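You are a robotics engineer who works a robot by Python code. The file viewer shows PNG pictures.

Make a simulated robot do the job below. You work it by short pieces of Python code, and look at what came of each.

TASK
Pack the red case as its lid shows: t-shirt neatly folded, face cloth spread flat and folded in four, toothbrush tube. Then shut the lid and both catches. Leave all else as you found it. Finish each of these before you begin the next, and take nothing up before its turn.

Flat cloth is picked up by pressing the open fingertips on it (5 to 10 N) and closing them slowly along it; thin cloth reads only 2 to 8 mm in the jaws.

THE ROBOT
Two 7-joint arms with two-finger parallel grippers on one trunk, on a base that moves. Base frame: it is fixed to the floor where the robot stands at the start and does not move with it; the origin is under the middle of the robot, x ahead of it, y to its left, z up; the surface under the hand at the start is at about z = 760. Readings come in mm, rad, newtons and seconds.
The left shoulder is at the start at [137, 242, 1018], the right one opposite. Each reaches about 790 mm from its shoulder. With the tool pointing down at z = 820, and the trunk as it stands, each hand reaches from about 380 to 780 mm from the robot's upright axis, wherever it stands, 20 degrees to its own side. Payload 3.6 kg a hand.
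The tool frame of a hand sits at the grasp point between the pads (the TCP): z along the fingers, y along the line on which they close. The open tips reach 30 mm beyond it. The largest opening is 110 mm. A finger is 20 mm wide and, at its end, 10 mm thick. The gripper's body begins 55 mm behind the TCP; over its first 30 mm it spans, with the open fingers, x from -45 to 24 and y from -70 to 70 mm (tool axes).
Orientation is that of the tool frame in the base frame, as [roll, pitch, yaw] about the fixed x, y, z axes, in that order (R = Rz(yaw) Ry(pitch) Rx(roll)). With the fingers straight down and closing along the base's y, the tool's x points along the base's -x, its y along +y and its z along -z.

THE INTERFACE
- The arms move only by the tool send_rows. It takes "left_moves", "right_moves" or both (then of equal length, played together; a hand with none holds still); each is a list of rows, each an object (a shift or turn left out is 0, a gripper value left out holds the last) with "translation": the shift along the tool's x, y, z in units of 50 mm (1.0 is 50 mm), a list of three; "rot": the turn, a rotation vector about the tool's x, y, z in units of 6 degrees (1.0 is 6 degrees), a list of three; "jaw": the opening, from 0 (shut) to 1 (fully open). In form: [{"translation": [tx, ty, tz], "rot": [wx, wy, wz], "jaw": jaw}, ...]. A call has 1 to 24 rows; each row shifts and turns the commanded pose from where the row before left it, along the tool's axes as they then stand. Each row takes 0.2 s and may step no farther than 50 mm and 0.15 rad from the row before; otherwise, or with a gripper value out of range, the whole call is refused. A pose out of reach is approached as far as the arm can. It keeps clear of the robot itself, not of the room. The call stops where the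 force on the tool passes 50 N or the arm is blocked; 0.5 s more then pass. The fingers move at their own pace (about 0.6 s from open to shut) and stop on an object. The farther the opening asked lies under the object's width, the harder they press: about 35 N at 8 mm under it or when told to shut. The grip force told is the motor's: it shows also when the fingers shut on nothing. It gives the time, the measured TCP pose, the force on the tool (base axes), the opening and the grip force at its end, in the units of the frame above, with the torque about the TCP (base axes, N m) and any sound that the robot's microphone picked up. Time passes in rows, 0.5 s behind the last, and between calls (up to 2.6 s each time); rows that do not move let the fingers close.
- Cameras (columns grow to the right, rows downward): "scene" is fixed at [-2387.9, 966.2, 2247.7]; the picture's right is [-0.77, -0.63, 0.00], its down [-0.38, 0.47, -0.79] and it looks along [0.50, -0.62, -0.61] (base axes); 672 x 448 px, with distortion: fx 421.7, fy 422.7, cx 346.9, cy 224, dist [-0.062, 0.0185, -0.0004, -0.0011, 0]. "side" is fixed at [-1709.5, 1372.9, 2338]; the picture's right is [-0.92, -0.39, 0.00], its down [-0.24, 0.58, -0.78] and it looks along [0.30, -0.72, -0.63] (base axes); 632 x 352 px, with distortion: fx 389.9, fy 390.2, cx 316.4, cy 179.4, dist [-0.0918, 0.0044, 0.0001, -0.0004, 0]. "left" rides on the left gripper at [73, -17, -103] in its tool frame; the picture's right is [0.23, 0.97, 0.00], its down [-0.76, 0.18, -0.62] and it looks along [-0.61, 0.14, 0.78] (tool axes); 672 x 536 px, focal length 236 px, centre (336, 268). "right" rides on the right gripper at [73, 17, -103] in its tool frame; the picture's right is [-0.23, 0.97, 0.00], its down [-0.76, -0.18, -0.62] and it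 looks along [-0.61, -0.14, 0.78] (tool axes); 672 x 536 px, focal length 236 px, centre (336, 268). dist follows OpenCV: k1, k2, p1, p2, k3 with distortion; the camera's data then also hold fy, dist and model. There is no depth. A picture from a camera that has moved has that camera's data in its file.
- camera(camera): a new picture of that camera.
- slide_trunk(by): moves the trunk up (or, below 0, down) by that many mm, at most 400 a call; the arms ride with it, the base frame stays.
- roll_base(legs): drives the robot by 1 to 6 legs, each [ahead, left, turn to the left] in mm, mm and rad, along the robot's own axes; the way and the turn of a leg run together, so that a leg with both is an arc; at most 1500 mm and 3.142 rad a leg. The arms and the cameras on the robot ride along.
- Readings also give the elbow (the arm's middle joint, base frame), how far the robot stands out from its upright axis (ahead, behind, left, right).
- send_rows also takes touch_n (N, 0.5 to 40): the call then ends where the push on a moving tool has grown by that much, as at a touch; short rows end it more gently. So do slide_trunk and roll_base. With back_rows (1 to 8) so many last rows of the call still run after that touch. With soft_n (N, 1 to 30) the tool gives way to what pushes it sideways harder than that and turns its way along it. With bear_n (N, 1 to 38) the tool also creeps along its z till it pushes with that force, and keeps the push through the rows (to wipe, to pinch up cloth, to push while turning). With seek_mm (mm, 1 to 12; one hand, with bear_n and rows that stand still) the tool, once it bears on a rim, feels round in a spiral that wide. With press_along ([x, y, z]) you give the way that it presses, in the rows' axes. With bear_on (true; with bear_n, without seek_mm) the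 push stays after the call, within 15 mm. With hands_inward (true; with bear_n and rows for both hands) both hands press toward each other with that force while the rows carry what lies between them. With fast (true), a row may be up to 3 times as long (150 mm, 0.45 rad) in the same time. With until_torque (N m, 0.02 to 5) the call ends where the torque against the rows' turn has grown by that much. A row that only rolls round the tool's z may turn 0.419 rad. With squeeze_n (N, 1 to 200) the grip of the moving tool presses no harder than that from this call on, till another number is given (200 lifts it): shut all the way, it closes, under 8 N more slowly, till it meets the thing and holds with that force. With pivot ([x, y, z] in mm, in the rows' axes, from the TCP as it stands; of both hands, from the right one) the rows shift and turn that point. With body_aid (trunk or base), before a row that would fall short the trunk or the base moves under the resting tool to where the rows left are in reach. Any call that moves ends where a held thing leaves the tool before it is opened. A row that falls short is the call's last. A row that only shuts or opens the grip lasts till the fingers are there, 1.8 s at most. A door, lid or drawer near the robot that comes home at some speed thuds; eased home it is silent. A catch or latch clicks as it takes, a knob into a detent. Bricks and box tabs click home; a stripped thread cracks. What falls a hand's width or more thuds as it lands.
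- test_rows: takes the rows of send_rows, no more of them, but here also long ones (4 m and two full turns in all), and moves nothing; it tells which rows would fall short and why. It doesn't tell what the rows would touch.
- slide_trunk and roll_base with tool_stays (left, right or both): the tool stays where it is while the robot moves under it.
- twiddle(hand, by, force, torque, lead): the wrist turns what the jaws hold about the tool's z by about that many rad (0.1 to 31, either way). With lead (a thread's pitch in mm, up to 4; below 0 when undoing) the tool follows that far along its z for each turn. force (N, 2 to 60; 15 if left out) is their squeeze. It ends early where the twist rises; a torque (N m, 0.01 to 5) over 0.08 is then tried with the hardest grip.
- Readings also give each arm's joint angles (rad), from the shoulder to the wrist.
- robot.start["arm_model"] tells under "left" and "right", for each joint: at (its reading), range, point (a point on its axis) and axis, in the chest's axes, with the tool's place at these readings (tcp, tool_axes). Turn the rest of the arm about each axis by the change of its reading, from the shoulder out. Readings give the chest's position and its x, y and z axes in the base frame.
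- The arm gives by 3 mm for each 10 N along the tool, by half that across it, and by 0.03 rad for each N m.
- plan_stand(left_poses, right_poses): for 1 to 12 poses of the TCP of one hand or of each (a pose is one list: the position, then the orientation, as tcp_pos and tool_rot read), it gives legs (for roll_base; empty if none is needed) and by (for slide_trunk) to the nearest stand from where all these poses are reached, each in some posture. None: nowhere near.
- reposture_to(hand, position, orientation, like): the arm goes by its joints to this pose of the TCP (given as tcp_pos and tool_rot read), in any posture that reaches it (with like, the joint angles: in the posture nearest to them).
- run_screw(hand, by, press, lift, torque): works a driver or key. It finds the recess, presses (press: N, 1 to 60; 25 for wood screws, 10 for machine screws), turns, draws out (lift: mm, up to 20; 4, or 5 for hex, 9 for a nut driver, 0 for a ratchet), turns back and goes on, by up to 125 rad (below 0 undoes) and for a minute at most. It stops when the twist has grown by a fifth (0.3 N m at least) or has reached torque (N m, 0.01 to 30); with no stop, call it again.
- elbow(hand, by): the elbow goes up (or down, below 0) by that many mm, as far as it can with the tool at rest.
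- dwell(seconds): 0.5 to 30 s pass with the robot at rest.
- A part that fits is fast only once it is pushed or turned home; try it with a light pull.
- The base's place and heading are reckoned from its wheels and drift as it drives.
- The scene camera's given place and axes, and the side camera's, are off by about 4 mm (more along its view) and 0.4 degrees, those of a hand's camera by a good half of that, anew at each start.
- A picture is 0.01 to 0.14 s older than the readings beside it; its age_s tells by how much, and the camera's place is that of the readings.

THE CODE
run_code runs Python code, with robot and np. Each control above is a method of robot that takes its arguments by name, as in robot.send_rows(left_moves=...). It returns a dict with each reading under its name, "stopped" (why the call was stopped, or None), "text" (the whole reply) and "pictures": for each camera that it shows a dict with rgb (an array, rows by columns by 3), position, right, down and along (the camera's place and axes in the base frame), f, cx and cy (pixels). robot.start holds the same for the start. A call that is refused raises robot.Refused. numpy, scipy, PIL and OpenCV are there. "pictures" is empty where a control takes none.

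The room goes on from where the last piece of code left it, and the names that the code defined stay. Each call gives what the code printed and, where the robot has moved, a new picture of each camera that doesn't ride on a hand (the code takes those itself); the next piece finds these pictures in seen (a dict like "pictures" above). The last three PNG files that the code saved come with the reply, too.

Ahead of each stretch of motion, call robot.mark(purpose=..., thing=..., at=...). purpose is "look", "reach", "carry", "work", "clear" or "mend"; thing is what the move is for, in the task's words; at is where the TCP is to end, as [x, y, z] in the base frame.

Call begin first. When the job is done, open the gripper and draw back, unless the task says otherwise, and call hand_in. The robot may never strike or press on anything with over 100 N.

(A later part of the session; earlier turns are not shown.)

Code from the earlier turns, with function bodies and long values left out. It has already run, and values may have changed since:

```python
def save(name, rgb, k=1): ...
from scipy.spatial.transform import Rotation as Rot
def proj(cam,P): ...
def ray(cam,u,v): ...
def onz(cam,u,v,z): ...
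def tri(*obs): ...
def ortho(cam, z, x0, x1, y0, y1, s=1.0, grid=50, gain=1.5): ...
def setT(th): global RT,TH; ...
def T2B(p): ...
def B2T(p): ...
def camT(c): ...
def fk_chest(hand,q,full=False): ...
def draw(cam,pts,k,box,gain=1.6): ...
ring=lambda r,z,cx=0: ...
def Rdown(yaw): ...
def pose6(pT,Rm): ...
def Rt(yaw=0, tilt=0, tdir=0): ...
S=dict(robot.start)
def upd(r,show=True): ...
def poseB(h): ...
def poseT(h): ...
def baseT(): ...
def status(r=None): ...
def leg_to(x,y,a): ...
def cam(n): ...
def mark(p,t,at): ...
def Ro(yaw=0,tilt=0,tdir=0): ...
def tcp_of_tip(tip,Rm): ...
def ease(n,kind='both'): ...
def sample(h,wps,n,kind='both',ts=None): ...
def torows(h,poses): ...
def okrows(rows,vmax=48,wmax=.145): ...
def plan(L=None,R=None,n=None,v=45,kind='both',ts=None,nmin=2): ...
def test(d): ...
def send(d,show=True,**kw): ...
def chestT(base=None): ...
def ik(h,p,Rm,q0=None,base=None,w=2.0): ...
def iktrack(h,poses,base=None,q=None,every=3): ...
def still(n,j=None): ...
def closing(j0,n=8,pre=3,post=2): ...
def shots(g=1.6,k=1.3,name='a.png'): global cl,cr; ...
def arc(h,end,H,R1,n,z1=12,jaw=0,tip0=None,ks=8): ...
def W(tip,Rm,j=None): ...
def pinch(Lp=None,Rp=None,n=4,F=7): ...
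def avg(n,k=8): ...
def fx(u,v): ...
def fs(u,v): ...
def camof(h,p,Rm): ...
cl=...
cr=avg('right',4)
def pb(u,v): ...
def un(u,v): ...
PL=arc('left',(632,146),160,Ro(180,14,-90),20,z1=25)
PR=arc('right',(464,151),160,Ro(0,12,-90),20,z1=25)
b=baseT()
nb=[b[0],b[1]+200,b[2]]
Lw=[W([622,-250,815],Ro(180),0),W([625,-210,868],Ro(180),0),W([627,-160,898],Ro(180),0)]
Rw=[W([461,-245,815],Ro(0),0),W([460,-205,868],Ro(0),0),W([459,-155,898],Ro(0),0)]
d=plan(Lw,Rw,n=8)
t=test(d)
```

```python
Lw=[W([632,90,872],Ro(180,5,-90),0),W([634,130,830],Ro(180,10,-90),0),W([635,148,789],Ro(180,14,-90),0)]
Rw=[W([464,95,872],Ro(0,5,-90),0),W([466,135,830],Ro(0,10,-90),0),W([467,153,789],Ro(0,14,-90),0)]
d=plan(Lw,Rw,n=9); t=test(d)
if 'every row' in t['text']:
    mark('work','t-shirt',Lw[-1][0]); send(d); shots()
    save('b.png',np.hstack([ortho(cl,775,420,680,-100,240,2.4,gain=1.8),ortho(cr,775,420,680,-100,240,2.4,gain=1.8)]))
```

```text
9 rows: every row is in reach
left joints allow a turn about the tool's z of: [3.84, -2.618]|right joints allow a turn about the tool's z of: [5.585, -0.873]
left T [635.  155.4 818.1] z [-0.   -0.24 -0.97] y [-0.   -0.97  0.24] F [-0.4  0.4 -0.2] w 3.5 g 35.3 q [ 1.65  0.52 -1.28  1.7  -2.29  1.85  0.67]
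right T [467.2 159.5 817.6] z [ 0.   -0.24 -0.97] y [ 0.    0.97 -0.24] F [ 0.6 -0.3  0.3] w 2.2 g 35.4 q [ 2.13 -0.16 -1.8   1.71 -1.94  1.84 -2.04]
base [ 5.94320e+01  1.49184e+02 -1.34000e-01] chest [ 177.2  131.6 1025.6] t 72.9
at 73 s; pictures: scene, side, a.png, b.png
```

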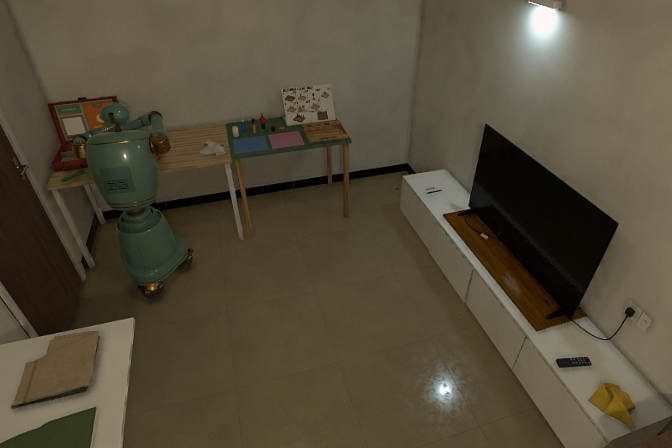

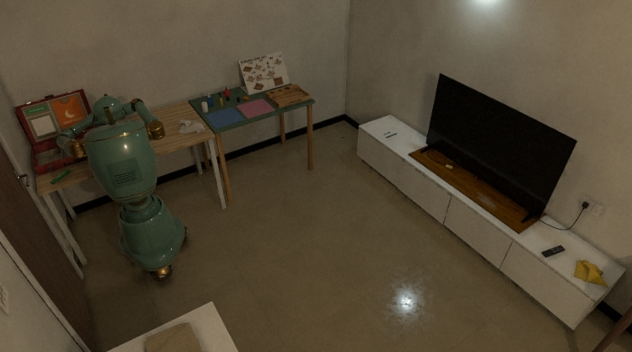

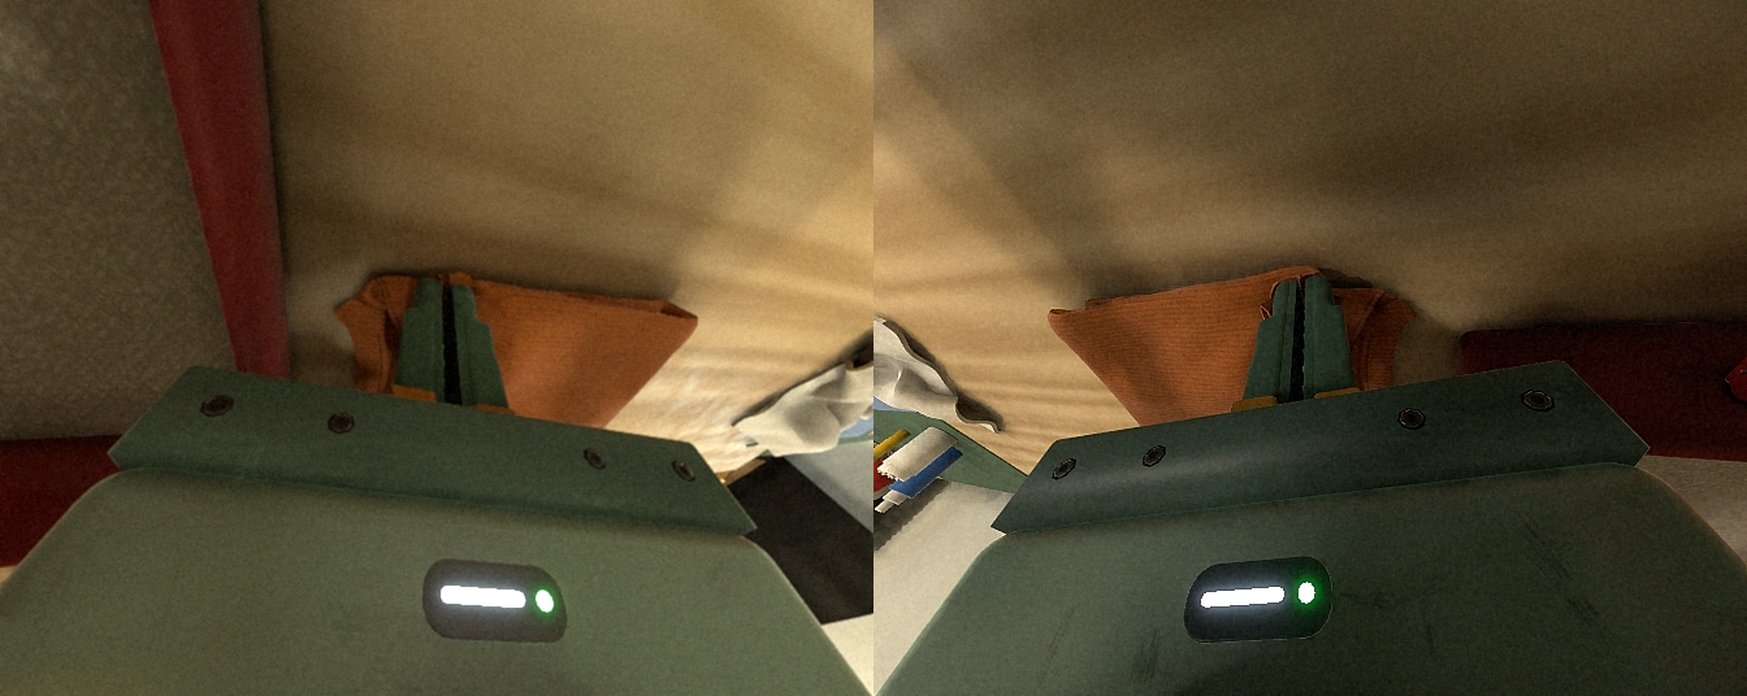

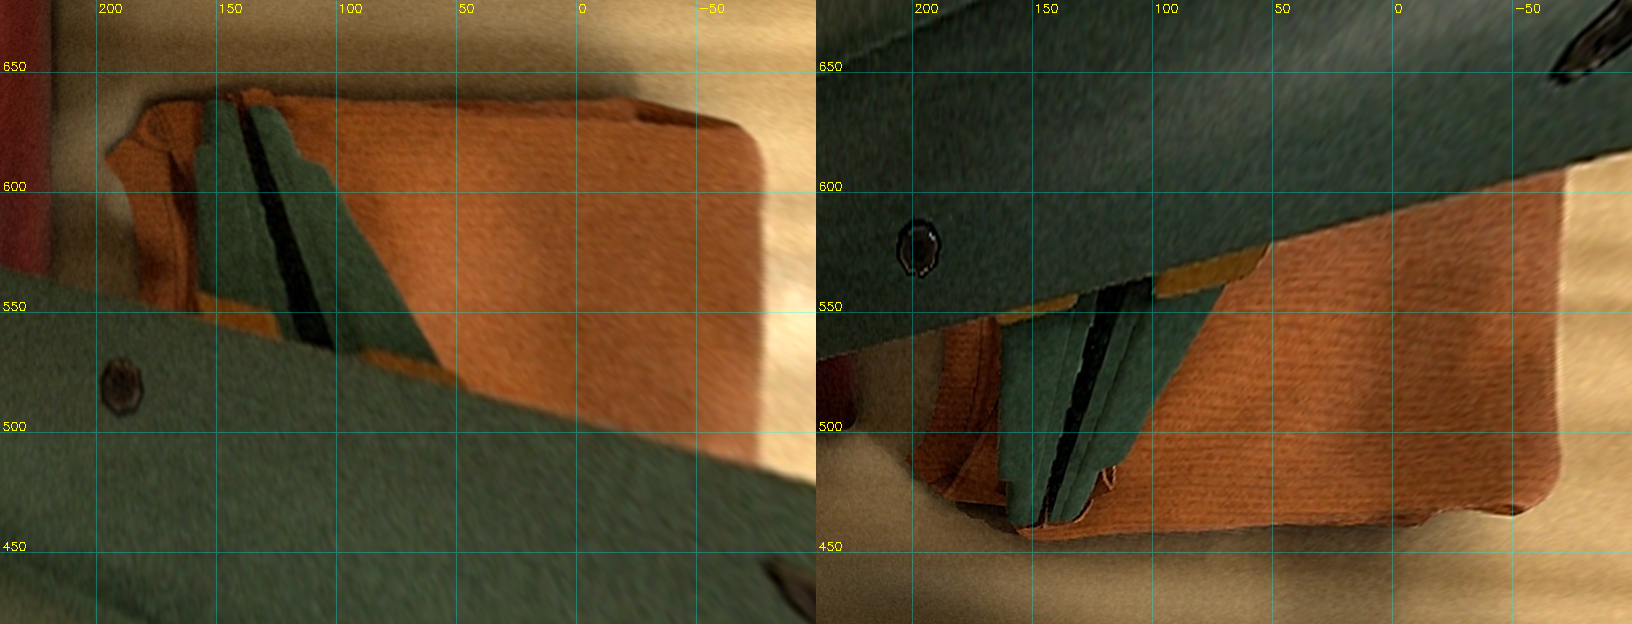

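```python
for tl in [0,5,10]:
    Lw=[W([635,150,880],Ro(180)),W([628,-25,860],Ro(180,tl,180)),W([622,-28,775],Ro(180,tl,180))]
    Rw=[W([450,150,880],Ro(-30)),W([450,-25,860],Ro(-150,tl,0)),W([478,-28,775],Ro(-180,tl,0))]
    print(tl,end=' '); test(plan(Lw,Rw,n=24,kind='lin',ts=[.2,.8,1]))
for base in [(70,200,8),(70,200,12),(70,170,12),(70,230,4)]:
  bb=[base[0],base[1],np.radians(base[2])]; print(base)
  for h,y,yaw,q0 in [('left',423,270,[1.8,.6,-1.4,1.5,-2.2,2,1.9]),('right',277,-90,[2,.3,-1.6,1.5,-2,1.9,-.8]),('right',277,90,[2,.3,-1.6,1.5,-2,1.9,-2.9])]:
    for tip,t in [([783,y,995],30),([555,y,782],8)]:
        w=W(tip,Ro(yaw,t,0)); q,e,er,pts=ik(h,w[0],w[1],q0,base=bb,w=.5); print('  ',h,yaw,tip,round(e,1),round(er,2),np.round(q,2),np.round(pts[3]))
```

```text
0 24 rows: every row is in reach
5 24 rows: every row is in reach
10 24 rows: every row is in reach
(70, 200, 8)
   left 270 [783, 423, 995] 0.0 0.0 [ 2.13  0.37 -1.38  1.2  -2.37  1.8   1.69] [ 451.  582. 1091.]
   left 270 [555, 423, 782] 0.0 0.0 [ 1.79  0.74 -1.5   2.08 -2.38  1.89  2.16] [391. 680. 992.]
   right -90 [783, 277, 995] 0.0 0.0 [ 2.28  0.05 -1.65  1.02 -2.25  1.79 -1.02] [ 527.   33. 1133.]
   right -90 [555, 277, 782] 0.0 0.0 [ 1.98  0.19 -1.71  1.83 -2.21  1.76 -0.33] [ 552.   -9. 1039.]
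   right 90 [783, 277, 995] 64.8 0.33 [ 2.85 -0.1  -2.55  1.68 -1.67  0.65 -2.98] [ 431.   53. 1256.]
   right 90 [555, 277, 782] 20.2 0.1 [ 2.56 -0.08 -2.3   1.96 -1.57  0.85 -2.98] [ 489.   60. 1192.]
(70, 200, 12)
   left 270 [783, 423, 995] 0.0 0.0 [ 2.12  0.23 -1.37  1.07 -2.36  1.77  1.65] [ 440.  568. 1093.]
   left 270 [555, 423, 782] 0.0 0.0 [ 1.78  0.63 -1.49  2.   -2.4   1.9   2.12] [383. 675. 988.]
   right -90 [783, 277, 995] 0.0 0.0 [ 2.31  0.18 -1.68  1.17 -2.24  1.8  -0.95] [ 543.   23. 1139.]
   right -90 [555, 277, 782] 0.0 0.0 [ 1.99  0.29 -1.73  1.91 -2.21  1.75 -0.27] [ 568.   -6. 1042.]
   right 90 [783, 277, 995] 62.3 0.32 [ 2.86  0.   -2.55  1.74 -1.73  0.73 -2.98] [ 448.   48. 1260.]
   right 90 [555, 277, 782] 15.4 0.07 [ 2.57  0.   -2.33  2.01 -1.57  0.86 -2.98] [ 503.   65. 1196.]
(70, 170, 12)
   left 270 [783, 423, 995] 0.0 0.0 [ 2.12  0.29 -1.36  1.08 -2.35  1.77  1.6 ] [ 434.  555. 1090.]
   left 270 [555, 423, 782] 0.0 0.0 [ 1.77  0.71 -1.47  2.01 -2.39  1.89  2.04] [364. 664. 987.]
   right -90 [783, 277, 995] 0.0 0.0 [ 2.29  0.08 -1.67  1.04 -2.26  1.82 -0.98] [ 539.   25. 1135.]
   right -90 [555, 277, 782] 0.0 0.0 [ 1.94  0.2  -1.68  1.81 -2.26  1.82 -0.31] [ 567.   -8. 1029.]
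   right 90 [783, 277, 995] 64.1 0.33 [ 2.84 -0.07 -2.55  1.68 -1.67  0.71 -2.98] [ 445.   40. 1256.]
   right 90 [555, 277, 782] 17.9 0.09 [ 2.53 -0.05 -2.28  1.93 -1.57  0.91 -2.98] [ 504.   53. 1186.]
(70, 230, 4)
   left 270 [783, 423, 995] 0.0 0.0 [ 2.13  0.43 -1.39  1.3  -2.4   1.85  1.76] [ 468.  604. 1091.]
   left 270 [555, 423, 782] 0.0 0.0 [ 1.76  0.77 -1.47  2.14 -2.42  1.93  2.23] [418. 692. 987.]
   right -90 [783, 277, 995] 0.0 0.0 [ 2.27  0.02 -1.62  1.   -2.24  1.77 -1.06] [ 514.   42. 1130.]
   right -90 [555, 277, 782] 0.0 0.0 [ 1.96  0.19 -1.69  1.84 -2.24  1.78 -0.39] [ 537.  -10. 1033.]
   right 90 [783, 277, 995] 65.6 0.34 [ 2.86 -0.13 -2.55  1.67 -1.67  0.59 -2.98] [ 417.   67. 1256.]
   right 90 [555, 277, 782] 22.7 0.11 [ 2.58 -0.11 -2.31  1.98 -1.57  0.78 -2.98] [ 471.   69. 1198.]
at 76 s; pictures: scene, side
```

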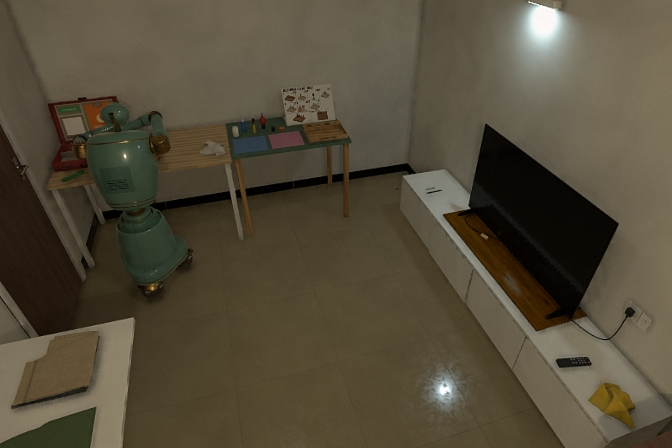

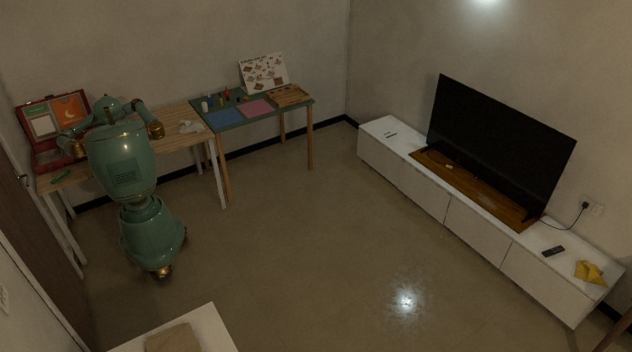

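```python
Lw=[W([635,149,789],Ro(180,12,-90),.2),W([635,165,787],Ro(180,6,-90),.22),W([635,181,789],Ro(180),.22),W([640,180,835],Ro(180),.22),W([648,80,880],Ro(180),.4),W([640,-15,855],Ro(180,4,180),.5),W([625,-26,820],Ro(180,7,180),.5)]
Rw=[W([467,154,789],Ro(0,12,-90),.2),W([467,170,787],Ro(0,6,-90),.22),W([467,186,789],Ro(0),.22),W([460,182,835],Ro(-10),.22),W([448,80,880],Ro(-90),.4),W([460,-15,855],Ro(-165,4,0),.5),W([478,-22,820],Ro(-180,7,0),.5)]
ts=np.array([3,5,7,10,20,30,33])/33
d=plan(Lw,Rw,n=33,ts=ts,kind='lin'); print([okrows(v) for v in d.values()])
d1={k:v[:10] for k,v in d.items()}; d2={k:v[10:] for k,v in d.items()}
t=test(d1)
if 'every row' in t['text']:
    mark('clear','t-shirt',Lw[3][0]); r=send(d1,show=False)
    t=test(d2)
    if 'every row' in t['text'] and not r['stopped']:
        mark('reach','t-shirt',Lw[-1][0]); send(d2)
    shots()
    save('b.png',np.hstack([ortho(cl,778,420,680,-120,240,2.3,gain=1.8),ortho(cr,778,420,680,-120,240,2.3,gain=1.8)]))
```

```text
[True, True]
10 rows: every row is in reach
23 rows: every row is in reach
left joints allow a turn about the tool's z of: [3.491, -2.793]|right joints allow a turn about the tool's z of: [2.618, -4.014]
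left T [629.  -26.3 850.4] z [-0.12 -0.01 -0.99] y [ 0.   -1.    0.01] F [-0.1  0.2  0.3] w 54.5 g 0.0 q [ 1.9  -0.25 -1.47  0.77 -2.24  2.07  0.46]
right T [474.  -21.9 850.8] z [ 0.11  0.   -0.99] y [ 0. -1.  0.] F [-0.3 -0.2 -0.1] w 54.8 g 0.0 q [ 1.77  0.62 -1.35  2.29 -2.44  2.17  0.74]
base [ 5.9516e+01  1.4924e+02 -1.3400e-01] chest [ 177.2  131.4 1025.6] t 86.9
at 87 s; pictures: scene, side, a.png, b.png
```

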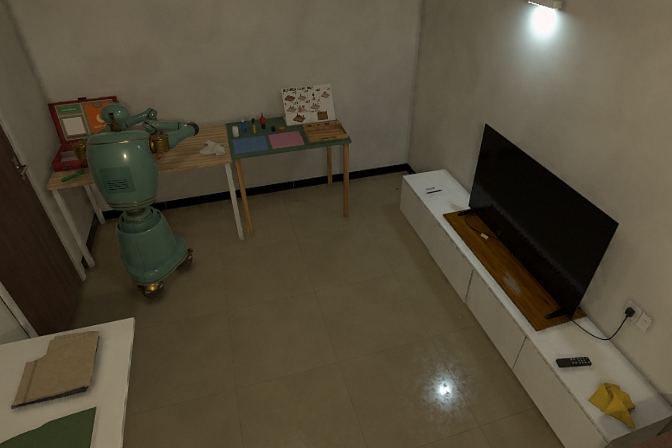

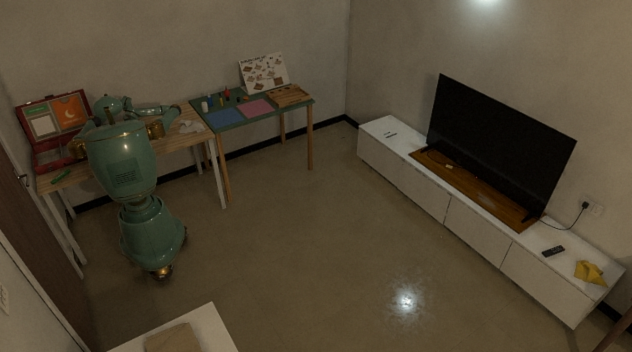

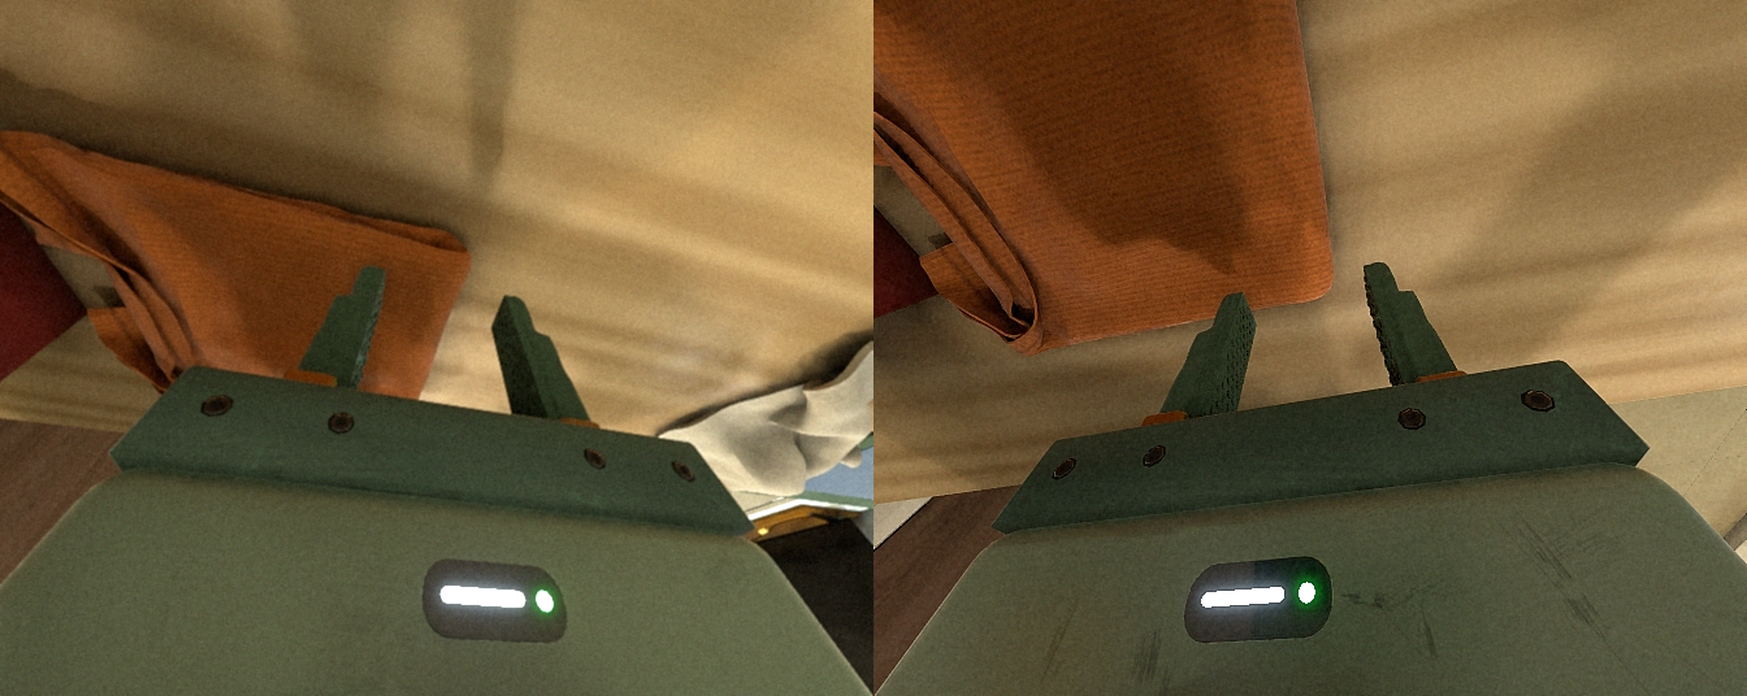

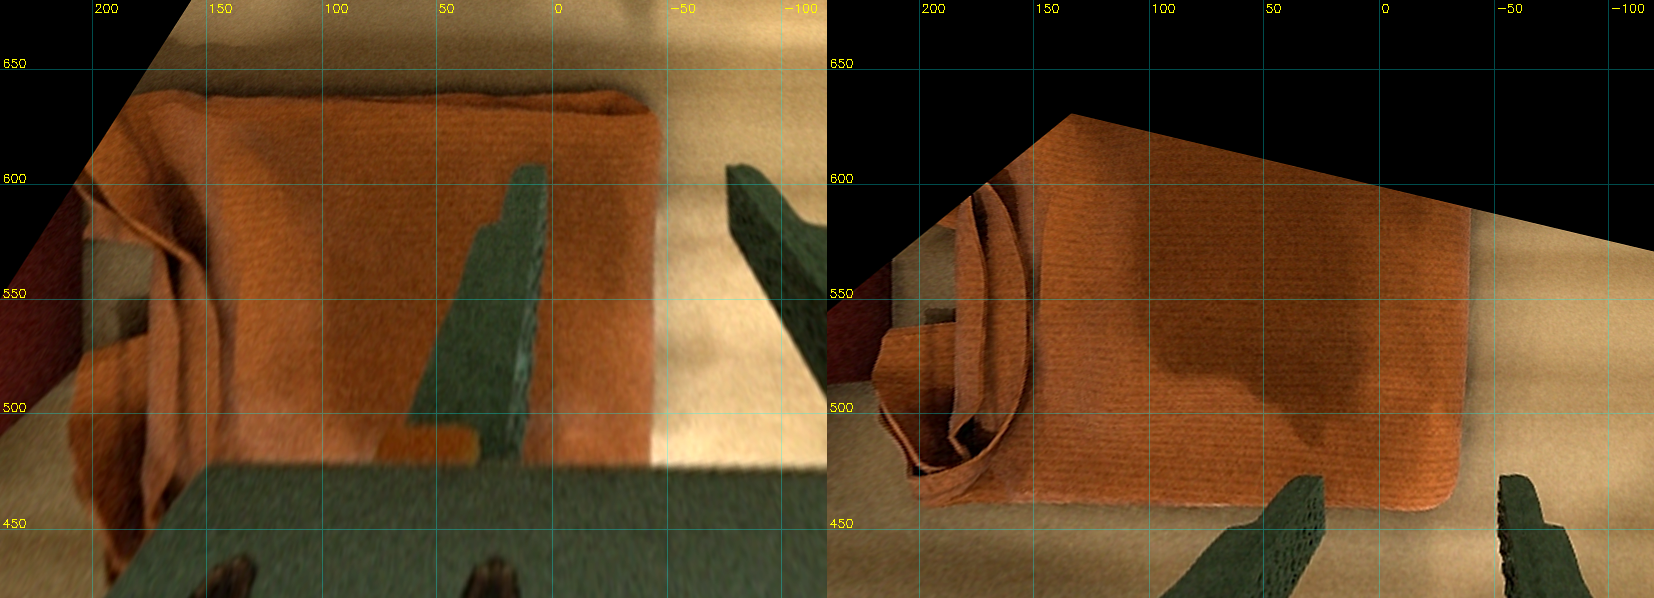

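```python
cl=avg('left',5); cr=avg('right',5)
save('a.png',np.hstack([draw(cl,[],4,(0,80,200,310),2.4),draw(cr,[],4,(0,60,200,290),2.4)]))
```

```text
at 87 s; pictures: a.png
```

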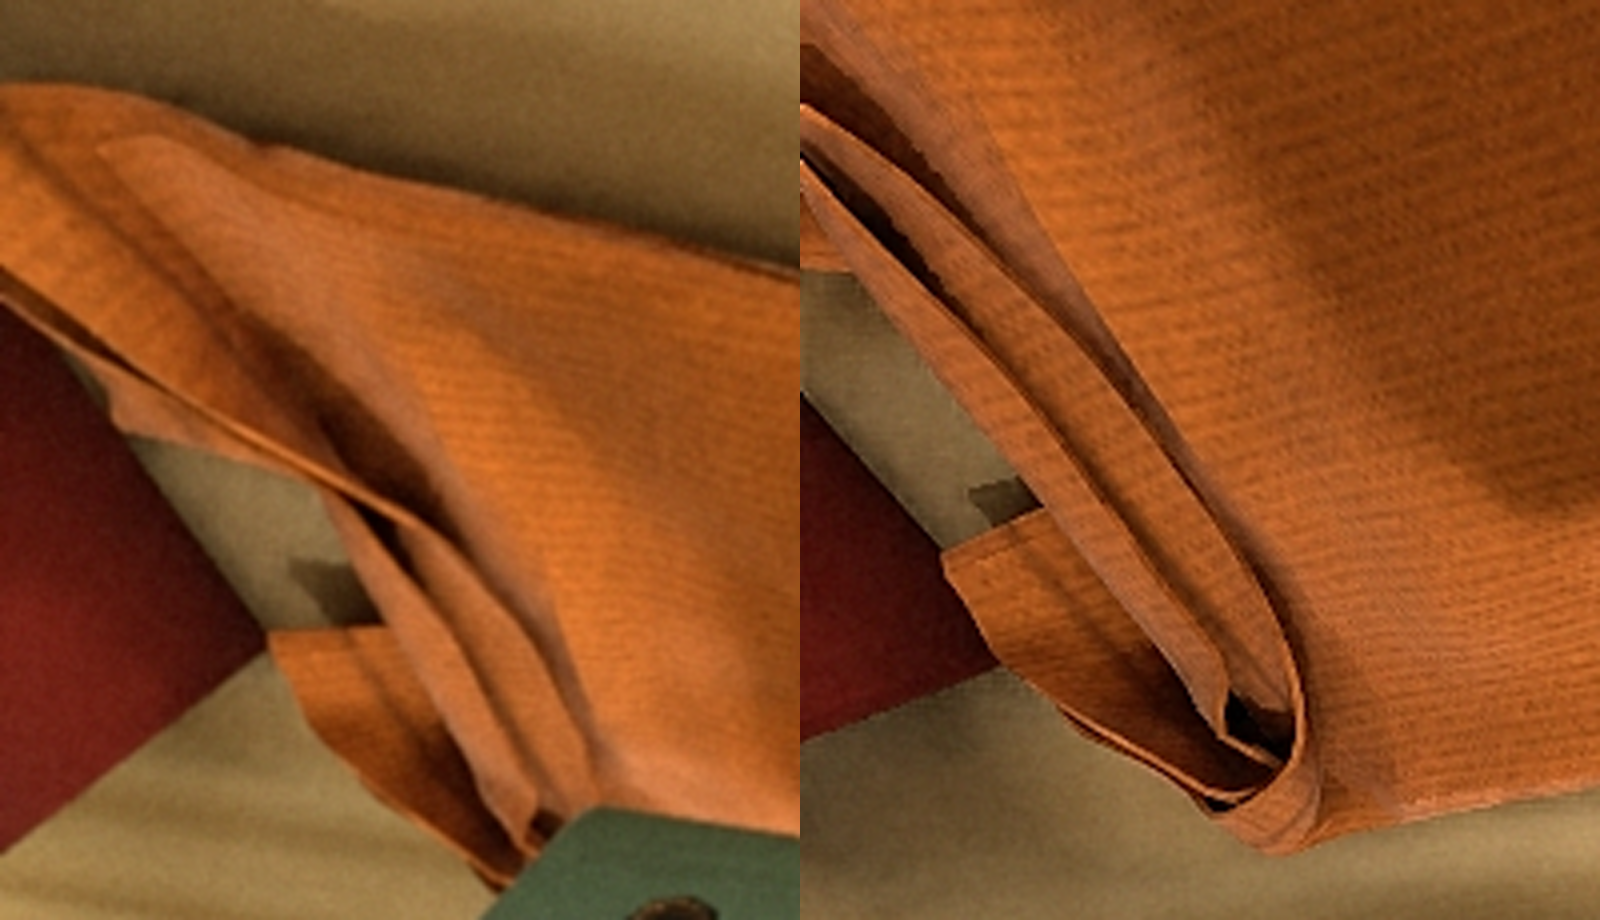

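```python
mark('reach','t-shirt',[621,-18,800])
Lw=[W([618,-18,795],Ro(180,8,150),.5),W([617,-17,779],Ro(180,8,150),.5)]
Rw=[W([478,-12,795],Ro(-180,8,30),.5),W([478,-11,779],Ro(-180,8,30),.5)]
d=plan(Lw,Rw,n=4); t=test(d)
if 'every row' in t['text']:
    send(d,show=False)
    r=send({'left_moves':still(4,.5),'right_moves':still(4,.5)},bear_n=8)
    shots()
```

```text
4 rows: every row is in reach
left joints allow a turn about the tool's z of: [3.491, -2.618]|right joints allow a turn about the tool's z of: [2.443, -4.363]
left T [618.2 -18.1 799. ] z [-0.12  0.07 -0.99] y [-0.01 -1.   -0.07] F [-0.   0.2  2.1] w 54.5 g 0.0 q [ 1.82 -0.26 -1.54  0.78 -2.26  2.05  0.49]
right T [475.6 -12.3 799.3] z [ 0.13  0.06 -0.99] y [ 0.   -1.   -0.06] F [ 0.  -0.2  1.9] w 54.8 g 0.0 q [ 1.62  0.64 -1.39  2.29 -2.54  2.03  0.79]
base [ 5.94320e+01  1.49184e+02 -1.34000e-01] chest [ 177.1  131.5 1025.6] t 89.3
at 90 s; pictures: scene, side, a.png
```

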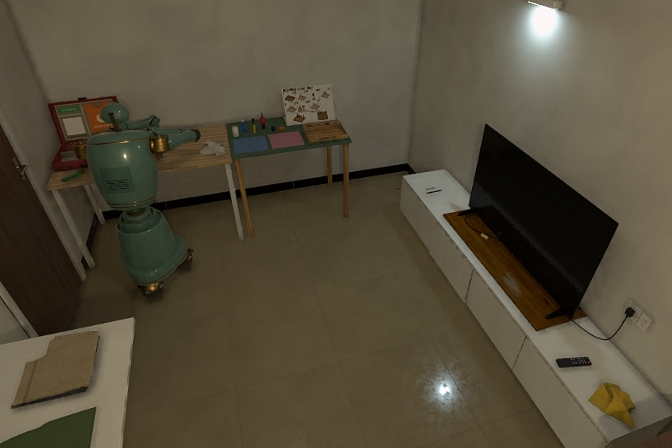

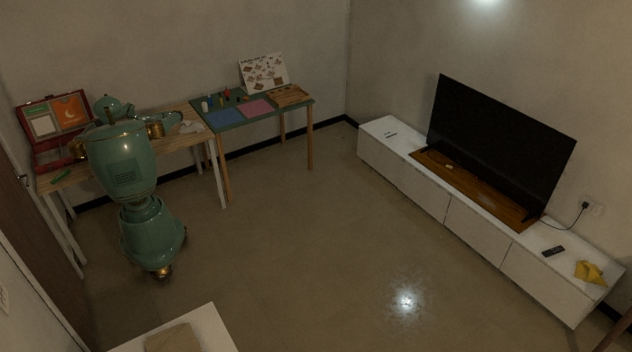

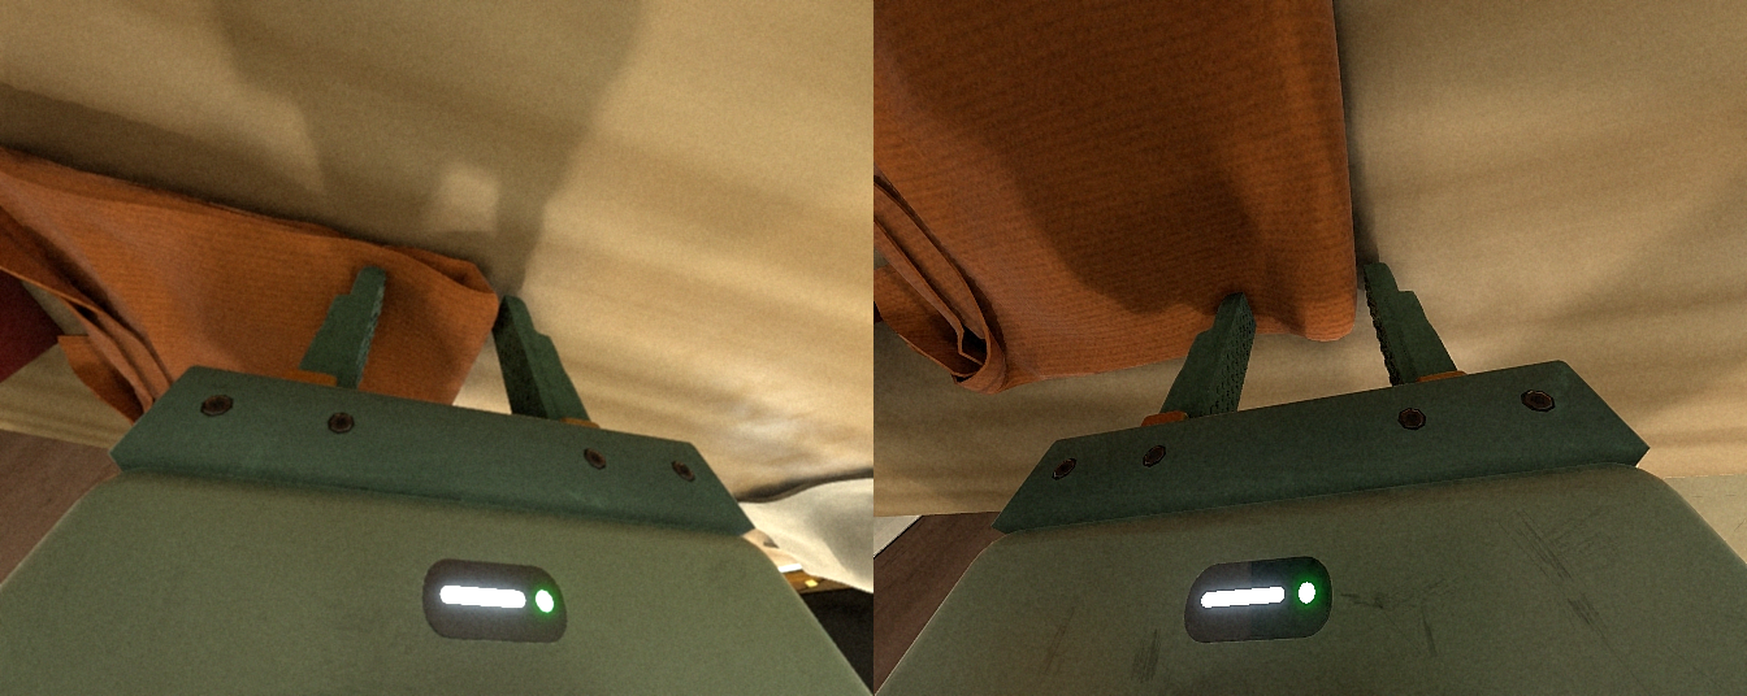

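```python
mark('work','t-shirt',[618,-18,796])
r=send({'left_moves':closing(.5,6,3,2),'right_moves':closing(.5,6,3,2)},bear_n=7)
shots()
```

```text
left joints allow a turn about the tool's z of: [3.491, -2.618]|right joints allow a turn about the tool's z of: [2.443, -4.363]
left T [618.  -18.7 798.4] z [-0.13  0.08 -0.99] y [-0.01 -1.   -0.08] F [-2.   1.   7.4] w 9.5 g 35.3 q [ 1.82 -0.27 -1.55  0.77 -2.26  2.05  0.48]
right T [476.3 -12.  798.8] z [ 0.13  0.07 -0.99] y [-0.   -1.   -0.07] F [ 1.4 -0.1  6.1] w 8.8 g 22.2 q [ 1.61  0.64 -1.38  2.29 -2.54  2.02  0.8 ]
base [ 5.9516e+01  1.4924e+02 -1.3300e-01] chest [ 176.5  131.8 1025.6] t 92.9
at 93 s; pictures: scene, side, a.png
```

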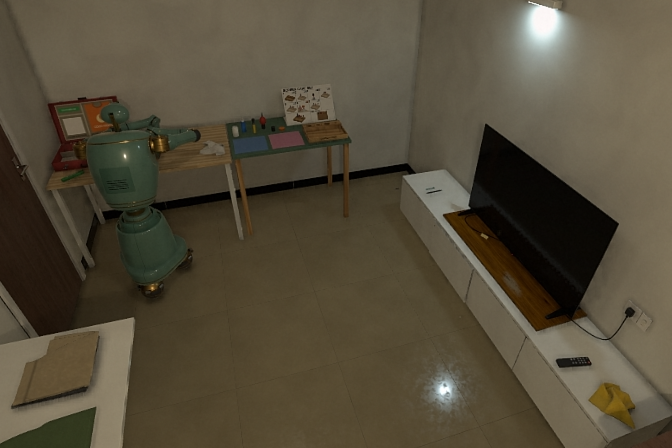

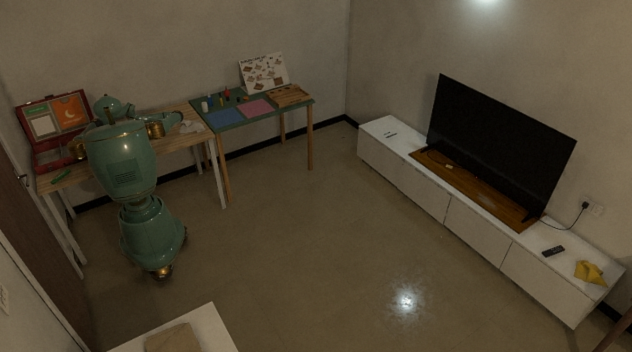

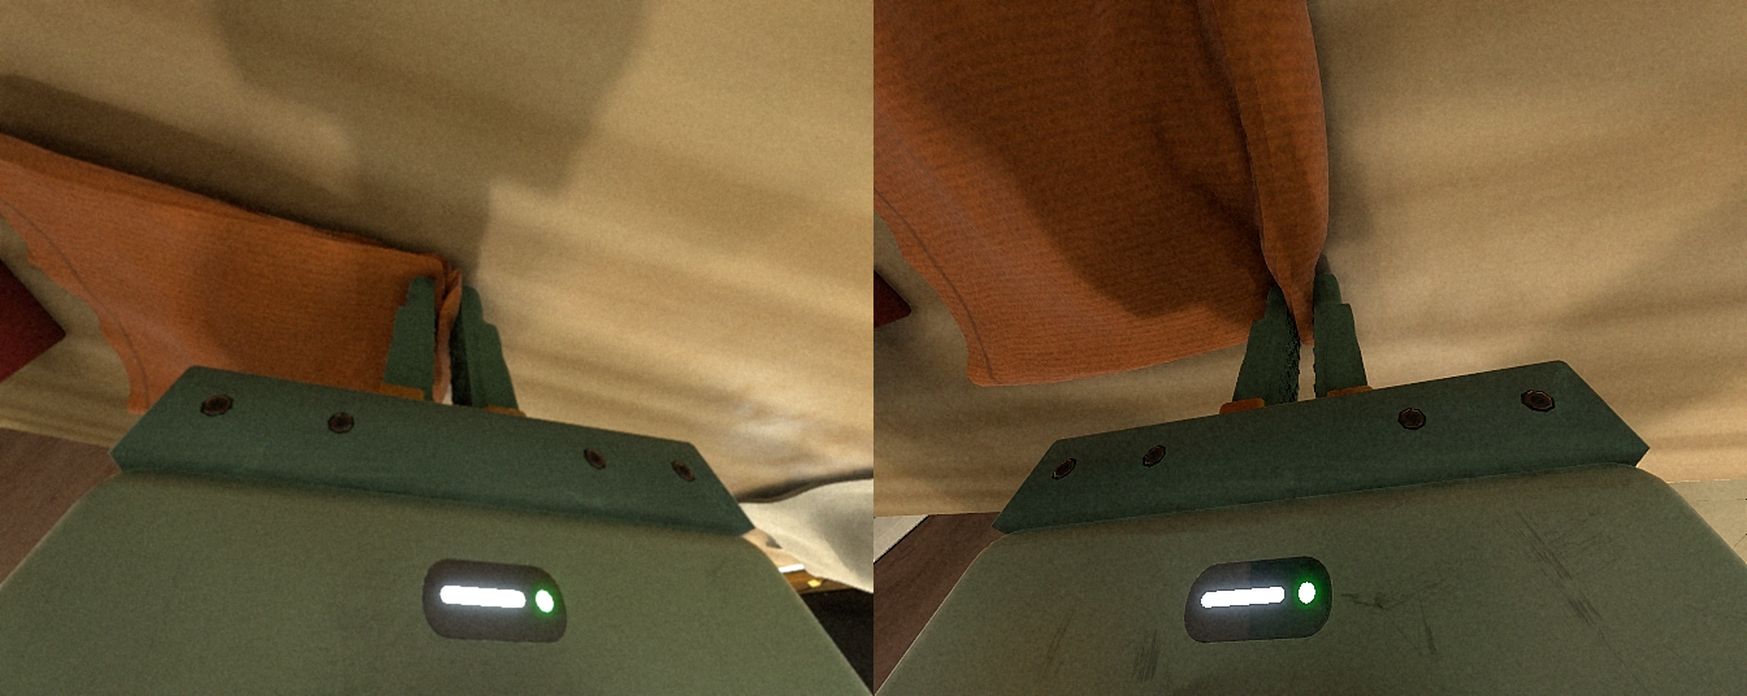

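```python
def Rz(d): return Rot.from_euler('z',d,degrees=True).as_matrix()
def Rlean(t,tdir): 
    t,tdir=np.radians([t,tdir]); return Rot.from_rotvec(np.array([np.sin(tdir),-np.cos(tdir),0])*t).as_matrix()
def pair(M,phi,pitch=0,pdir=0,j=0,sep=134):
    v=Rz(phi)@np.array([sep/2,-2.,0]); M=np.array(M,float)
    return W(M+v,Rlean(pitch,pdir)@Rz(phi)@Ro(180,7,180),j), W(M-v,Rlean(pitch,pdir)@Rz(phi)@Ro(-180,7,0),j)
def pairs(*ps): return [p[0] for p in ps],[p[1] for p in ps]
Lw,Rw=pairs(pair([547,0,830],0),pair([548,45,910],2),pair([550,95,995],14),pair([555,115,1075],45))
d=plan(Lw,Rw,v=34); t=test(d)
nb=[60,125,np.radians(18)]
ql=qr=None
for P in [pair([522,343,1075],71),pair([700,352,1075],90,22),pair([783,352,1000],90,28),pair([660,352,850],90,18),pair([555,352,785],90,8)]:
    ql,e,er,pts=ik('left',*P[0][:2],ql,base=nb,w=.5); print('L',round(e,1),np.round(ql,2),np.round(pts[3]),end=' ')
    qr,e,er,pts=ik('right',*P[1][:2],qr,base=nb,w=.5); print('R',round(e,1),np.round(qr,2),np.round(pts[3]))
if 'every row' in t['text']:
    mark('carry','t-shirt',Lw[-1][0]); send(d); shots()
```

```text
20 rows: every row is in reach
L 0.0 [ 2.34  0.39 -1.34  1.27 -2.28  2.69  0.84] [ 342.  567. 1152.] R 0.0 [ 2.38  0.17 -1.25  1.51 -2.05  2.37 -0.32] [ 533.   -4. 1171.]
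L 0.0 [ 2.22  0.19 -1.17  0.87 -2.39  2.13  1.21] [ 383.  518. 1128.] R 0.0 [ 2.41  0.15 -1.52  1.1  -2.21  2.07 -1.03] [ 530.    2. 1173.]
L 0.0 [ 2.09  0.01 -1.11  0.52 -2.4   1.76  1.18] [ 412.  466. 1091.] R 0.0 [ 2.25  0.16 -1.58  1.02 -2.26  1.78 -0.98] [ 551.    7. 1125.]
L 0.0 [ 1.78  0.47 -1.26  1.48 -2.36  1.79  1.65] [355. 595. 993.] R 0.0 [ 2.06  0.3  -1.65  1.6  -2.27  1.71 -0.47] [ 573.  -31. 1065.]
L 0.0 [ 1.7   0.66 -1.36  1.82 -2.3   1.82  1.81] [311. 636. 972.] R 0.0 [ 1.96  0.28 -1.69  1.83 -2.21  1.65 -0.19] [ 576.  -25. 1033.]
left joints allow a turn about the tool's z of: [4.014, -2.094]|right joints allow a turn about the tool's z of: [3.491, -2.793]
left T [ 604.9  165.1 1102.1] z [-0.08 -0.09 -0.99] y [ 0.71 -0.7   0.01] F [-0.   0.2 -0.7] w 8.5 g 33.1 q [ 2.36  0.35 -1.37  1.31 -2.12  2.55  1.03]
right T [ 505.8   68.7 1100.8] z [ 0.08  0.08 -0.99] y [ 0.71 -0.7   0.  ] F [ 0.   0.1 -0.1] w 8.0 g 19.9 q [ 2.4   0.27 -1.27  1.63 -1.97  2.34 -0.28]
base [ 5.94320e+01  1.49184e+02 -1.34000e-01] chest [ 177.   131.7 1026.1] t 100.3
at 101 s; pictures: scene, side, a.png
```

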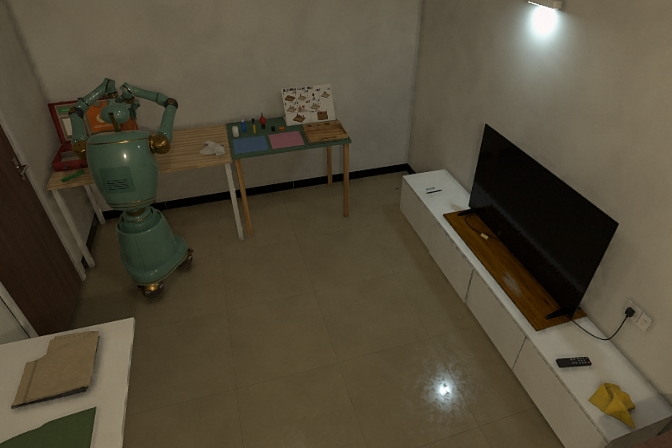

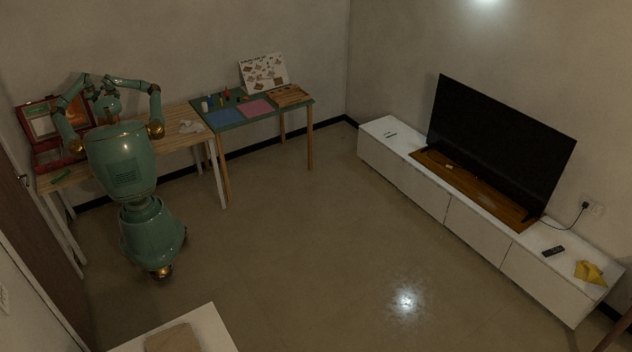

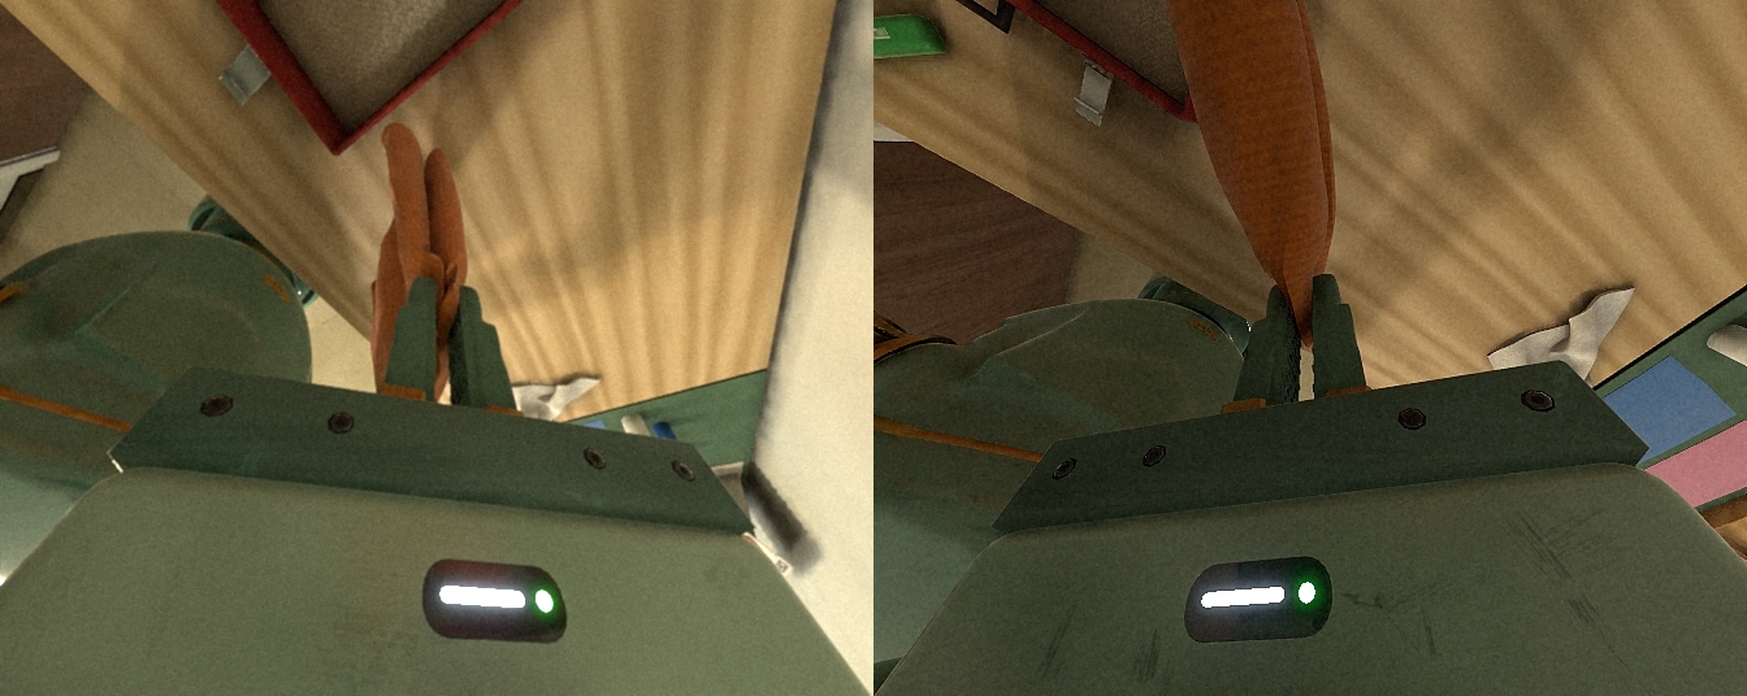

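```python
mark('carry','t-shirt',[560,400,1102])
r=upd(robot.roll_base(legs=[leg_to(62,130,np.radians(15))]))
shots()
save('b.png',np.hstack([ortho(cl,832,400,900,150,760,1.3,gain=1.7),ortho(cr,832,400,900,150,760,1.3,gain=1.7)]))
```

```text
left T [ 558.9  352.7 1102.2] z [-0.04 -0.11 -0.99] y [ 0.92 -0.38  0.  ] F [-0.2  0.2 -0.2] w 8.2 g 32.2 q [ 2.36  0.35 -1.37  1.31 -2.12  2.55  1.03]
right T [ 504.4  225.7 1100.6] z [ 0.04  0.1  -0.99] y [ 0.92 -0.38 -0.  ] F [ 0.2  0.2 -0.3] w 8.0 g 19.9 q [ 2.4   0.27 -1.27  1.63 -1.97  2.34 -0.28]
base [ 64.642 131.167   0.256] chest [ 176.5  158.6 1026.1] t 102.6
at 103 s; pictures: scene, side, a.png, b.png
```

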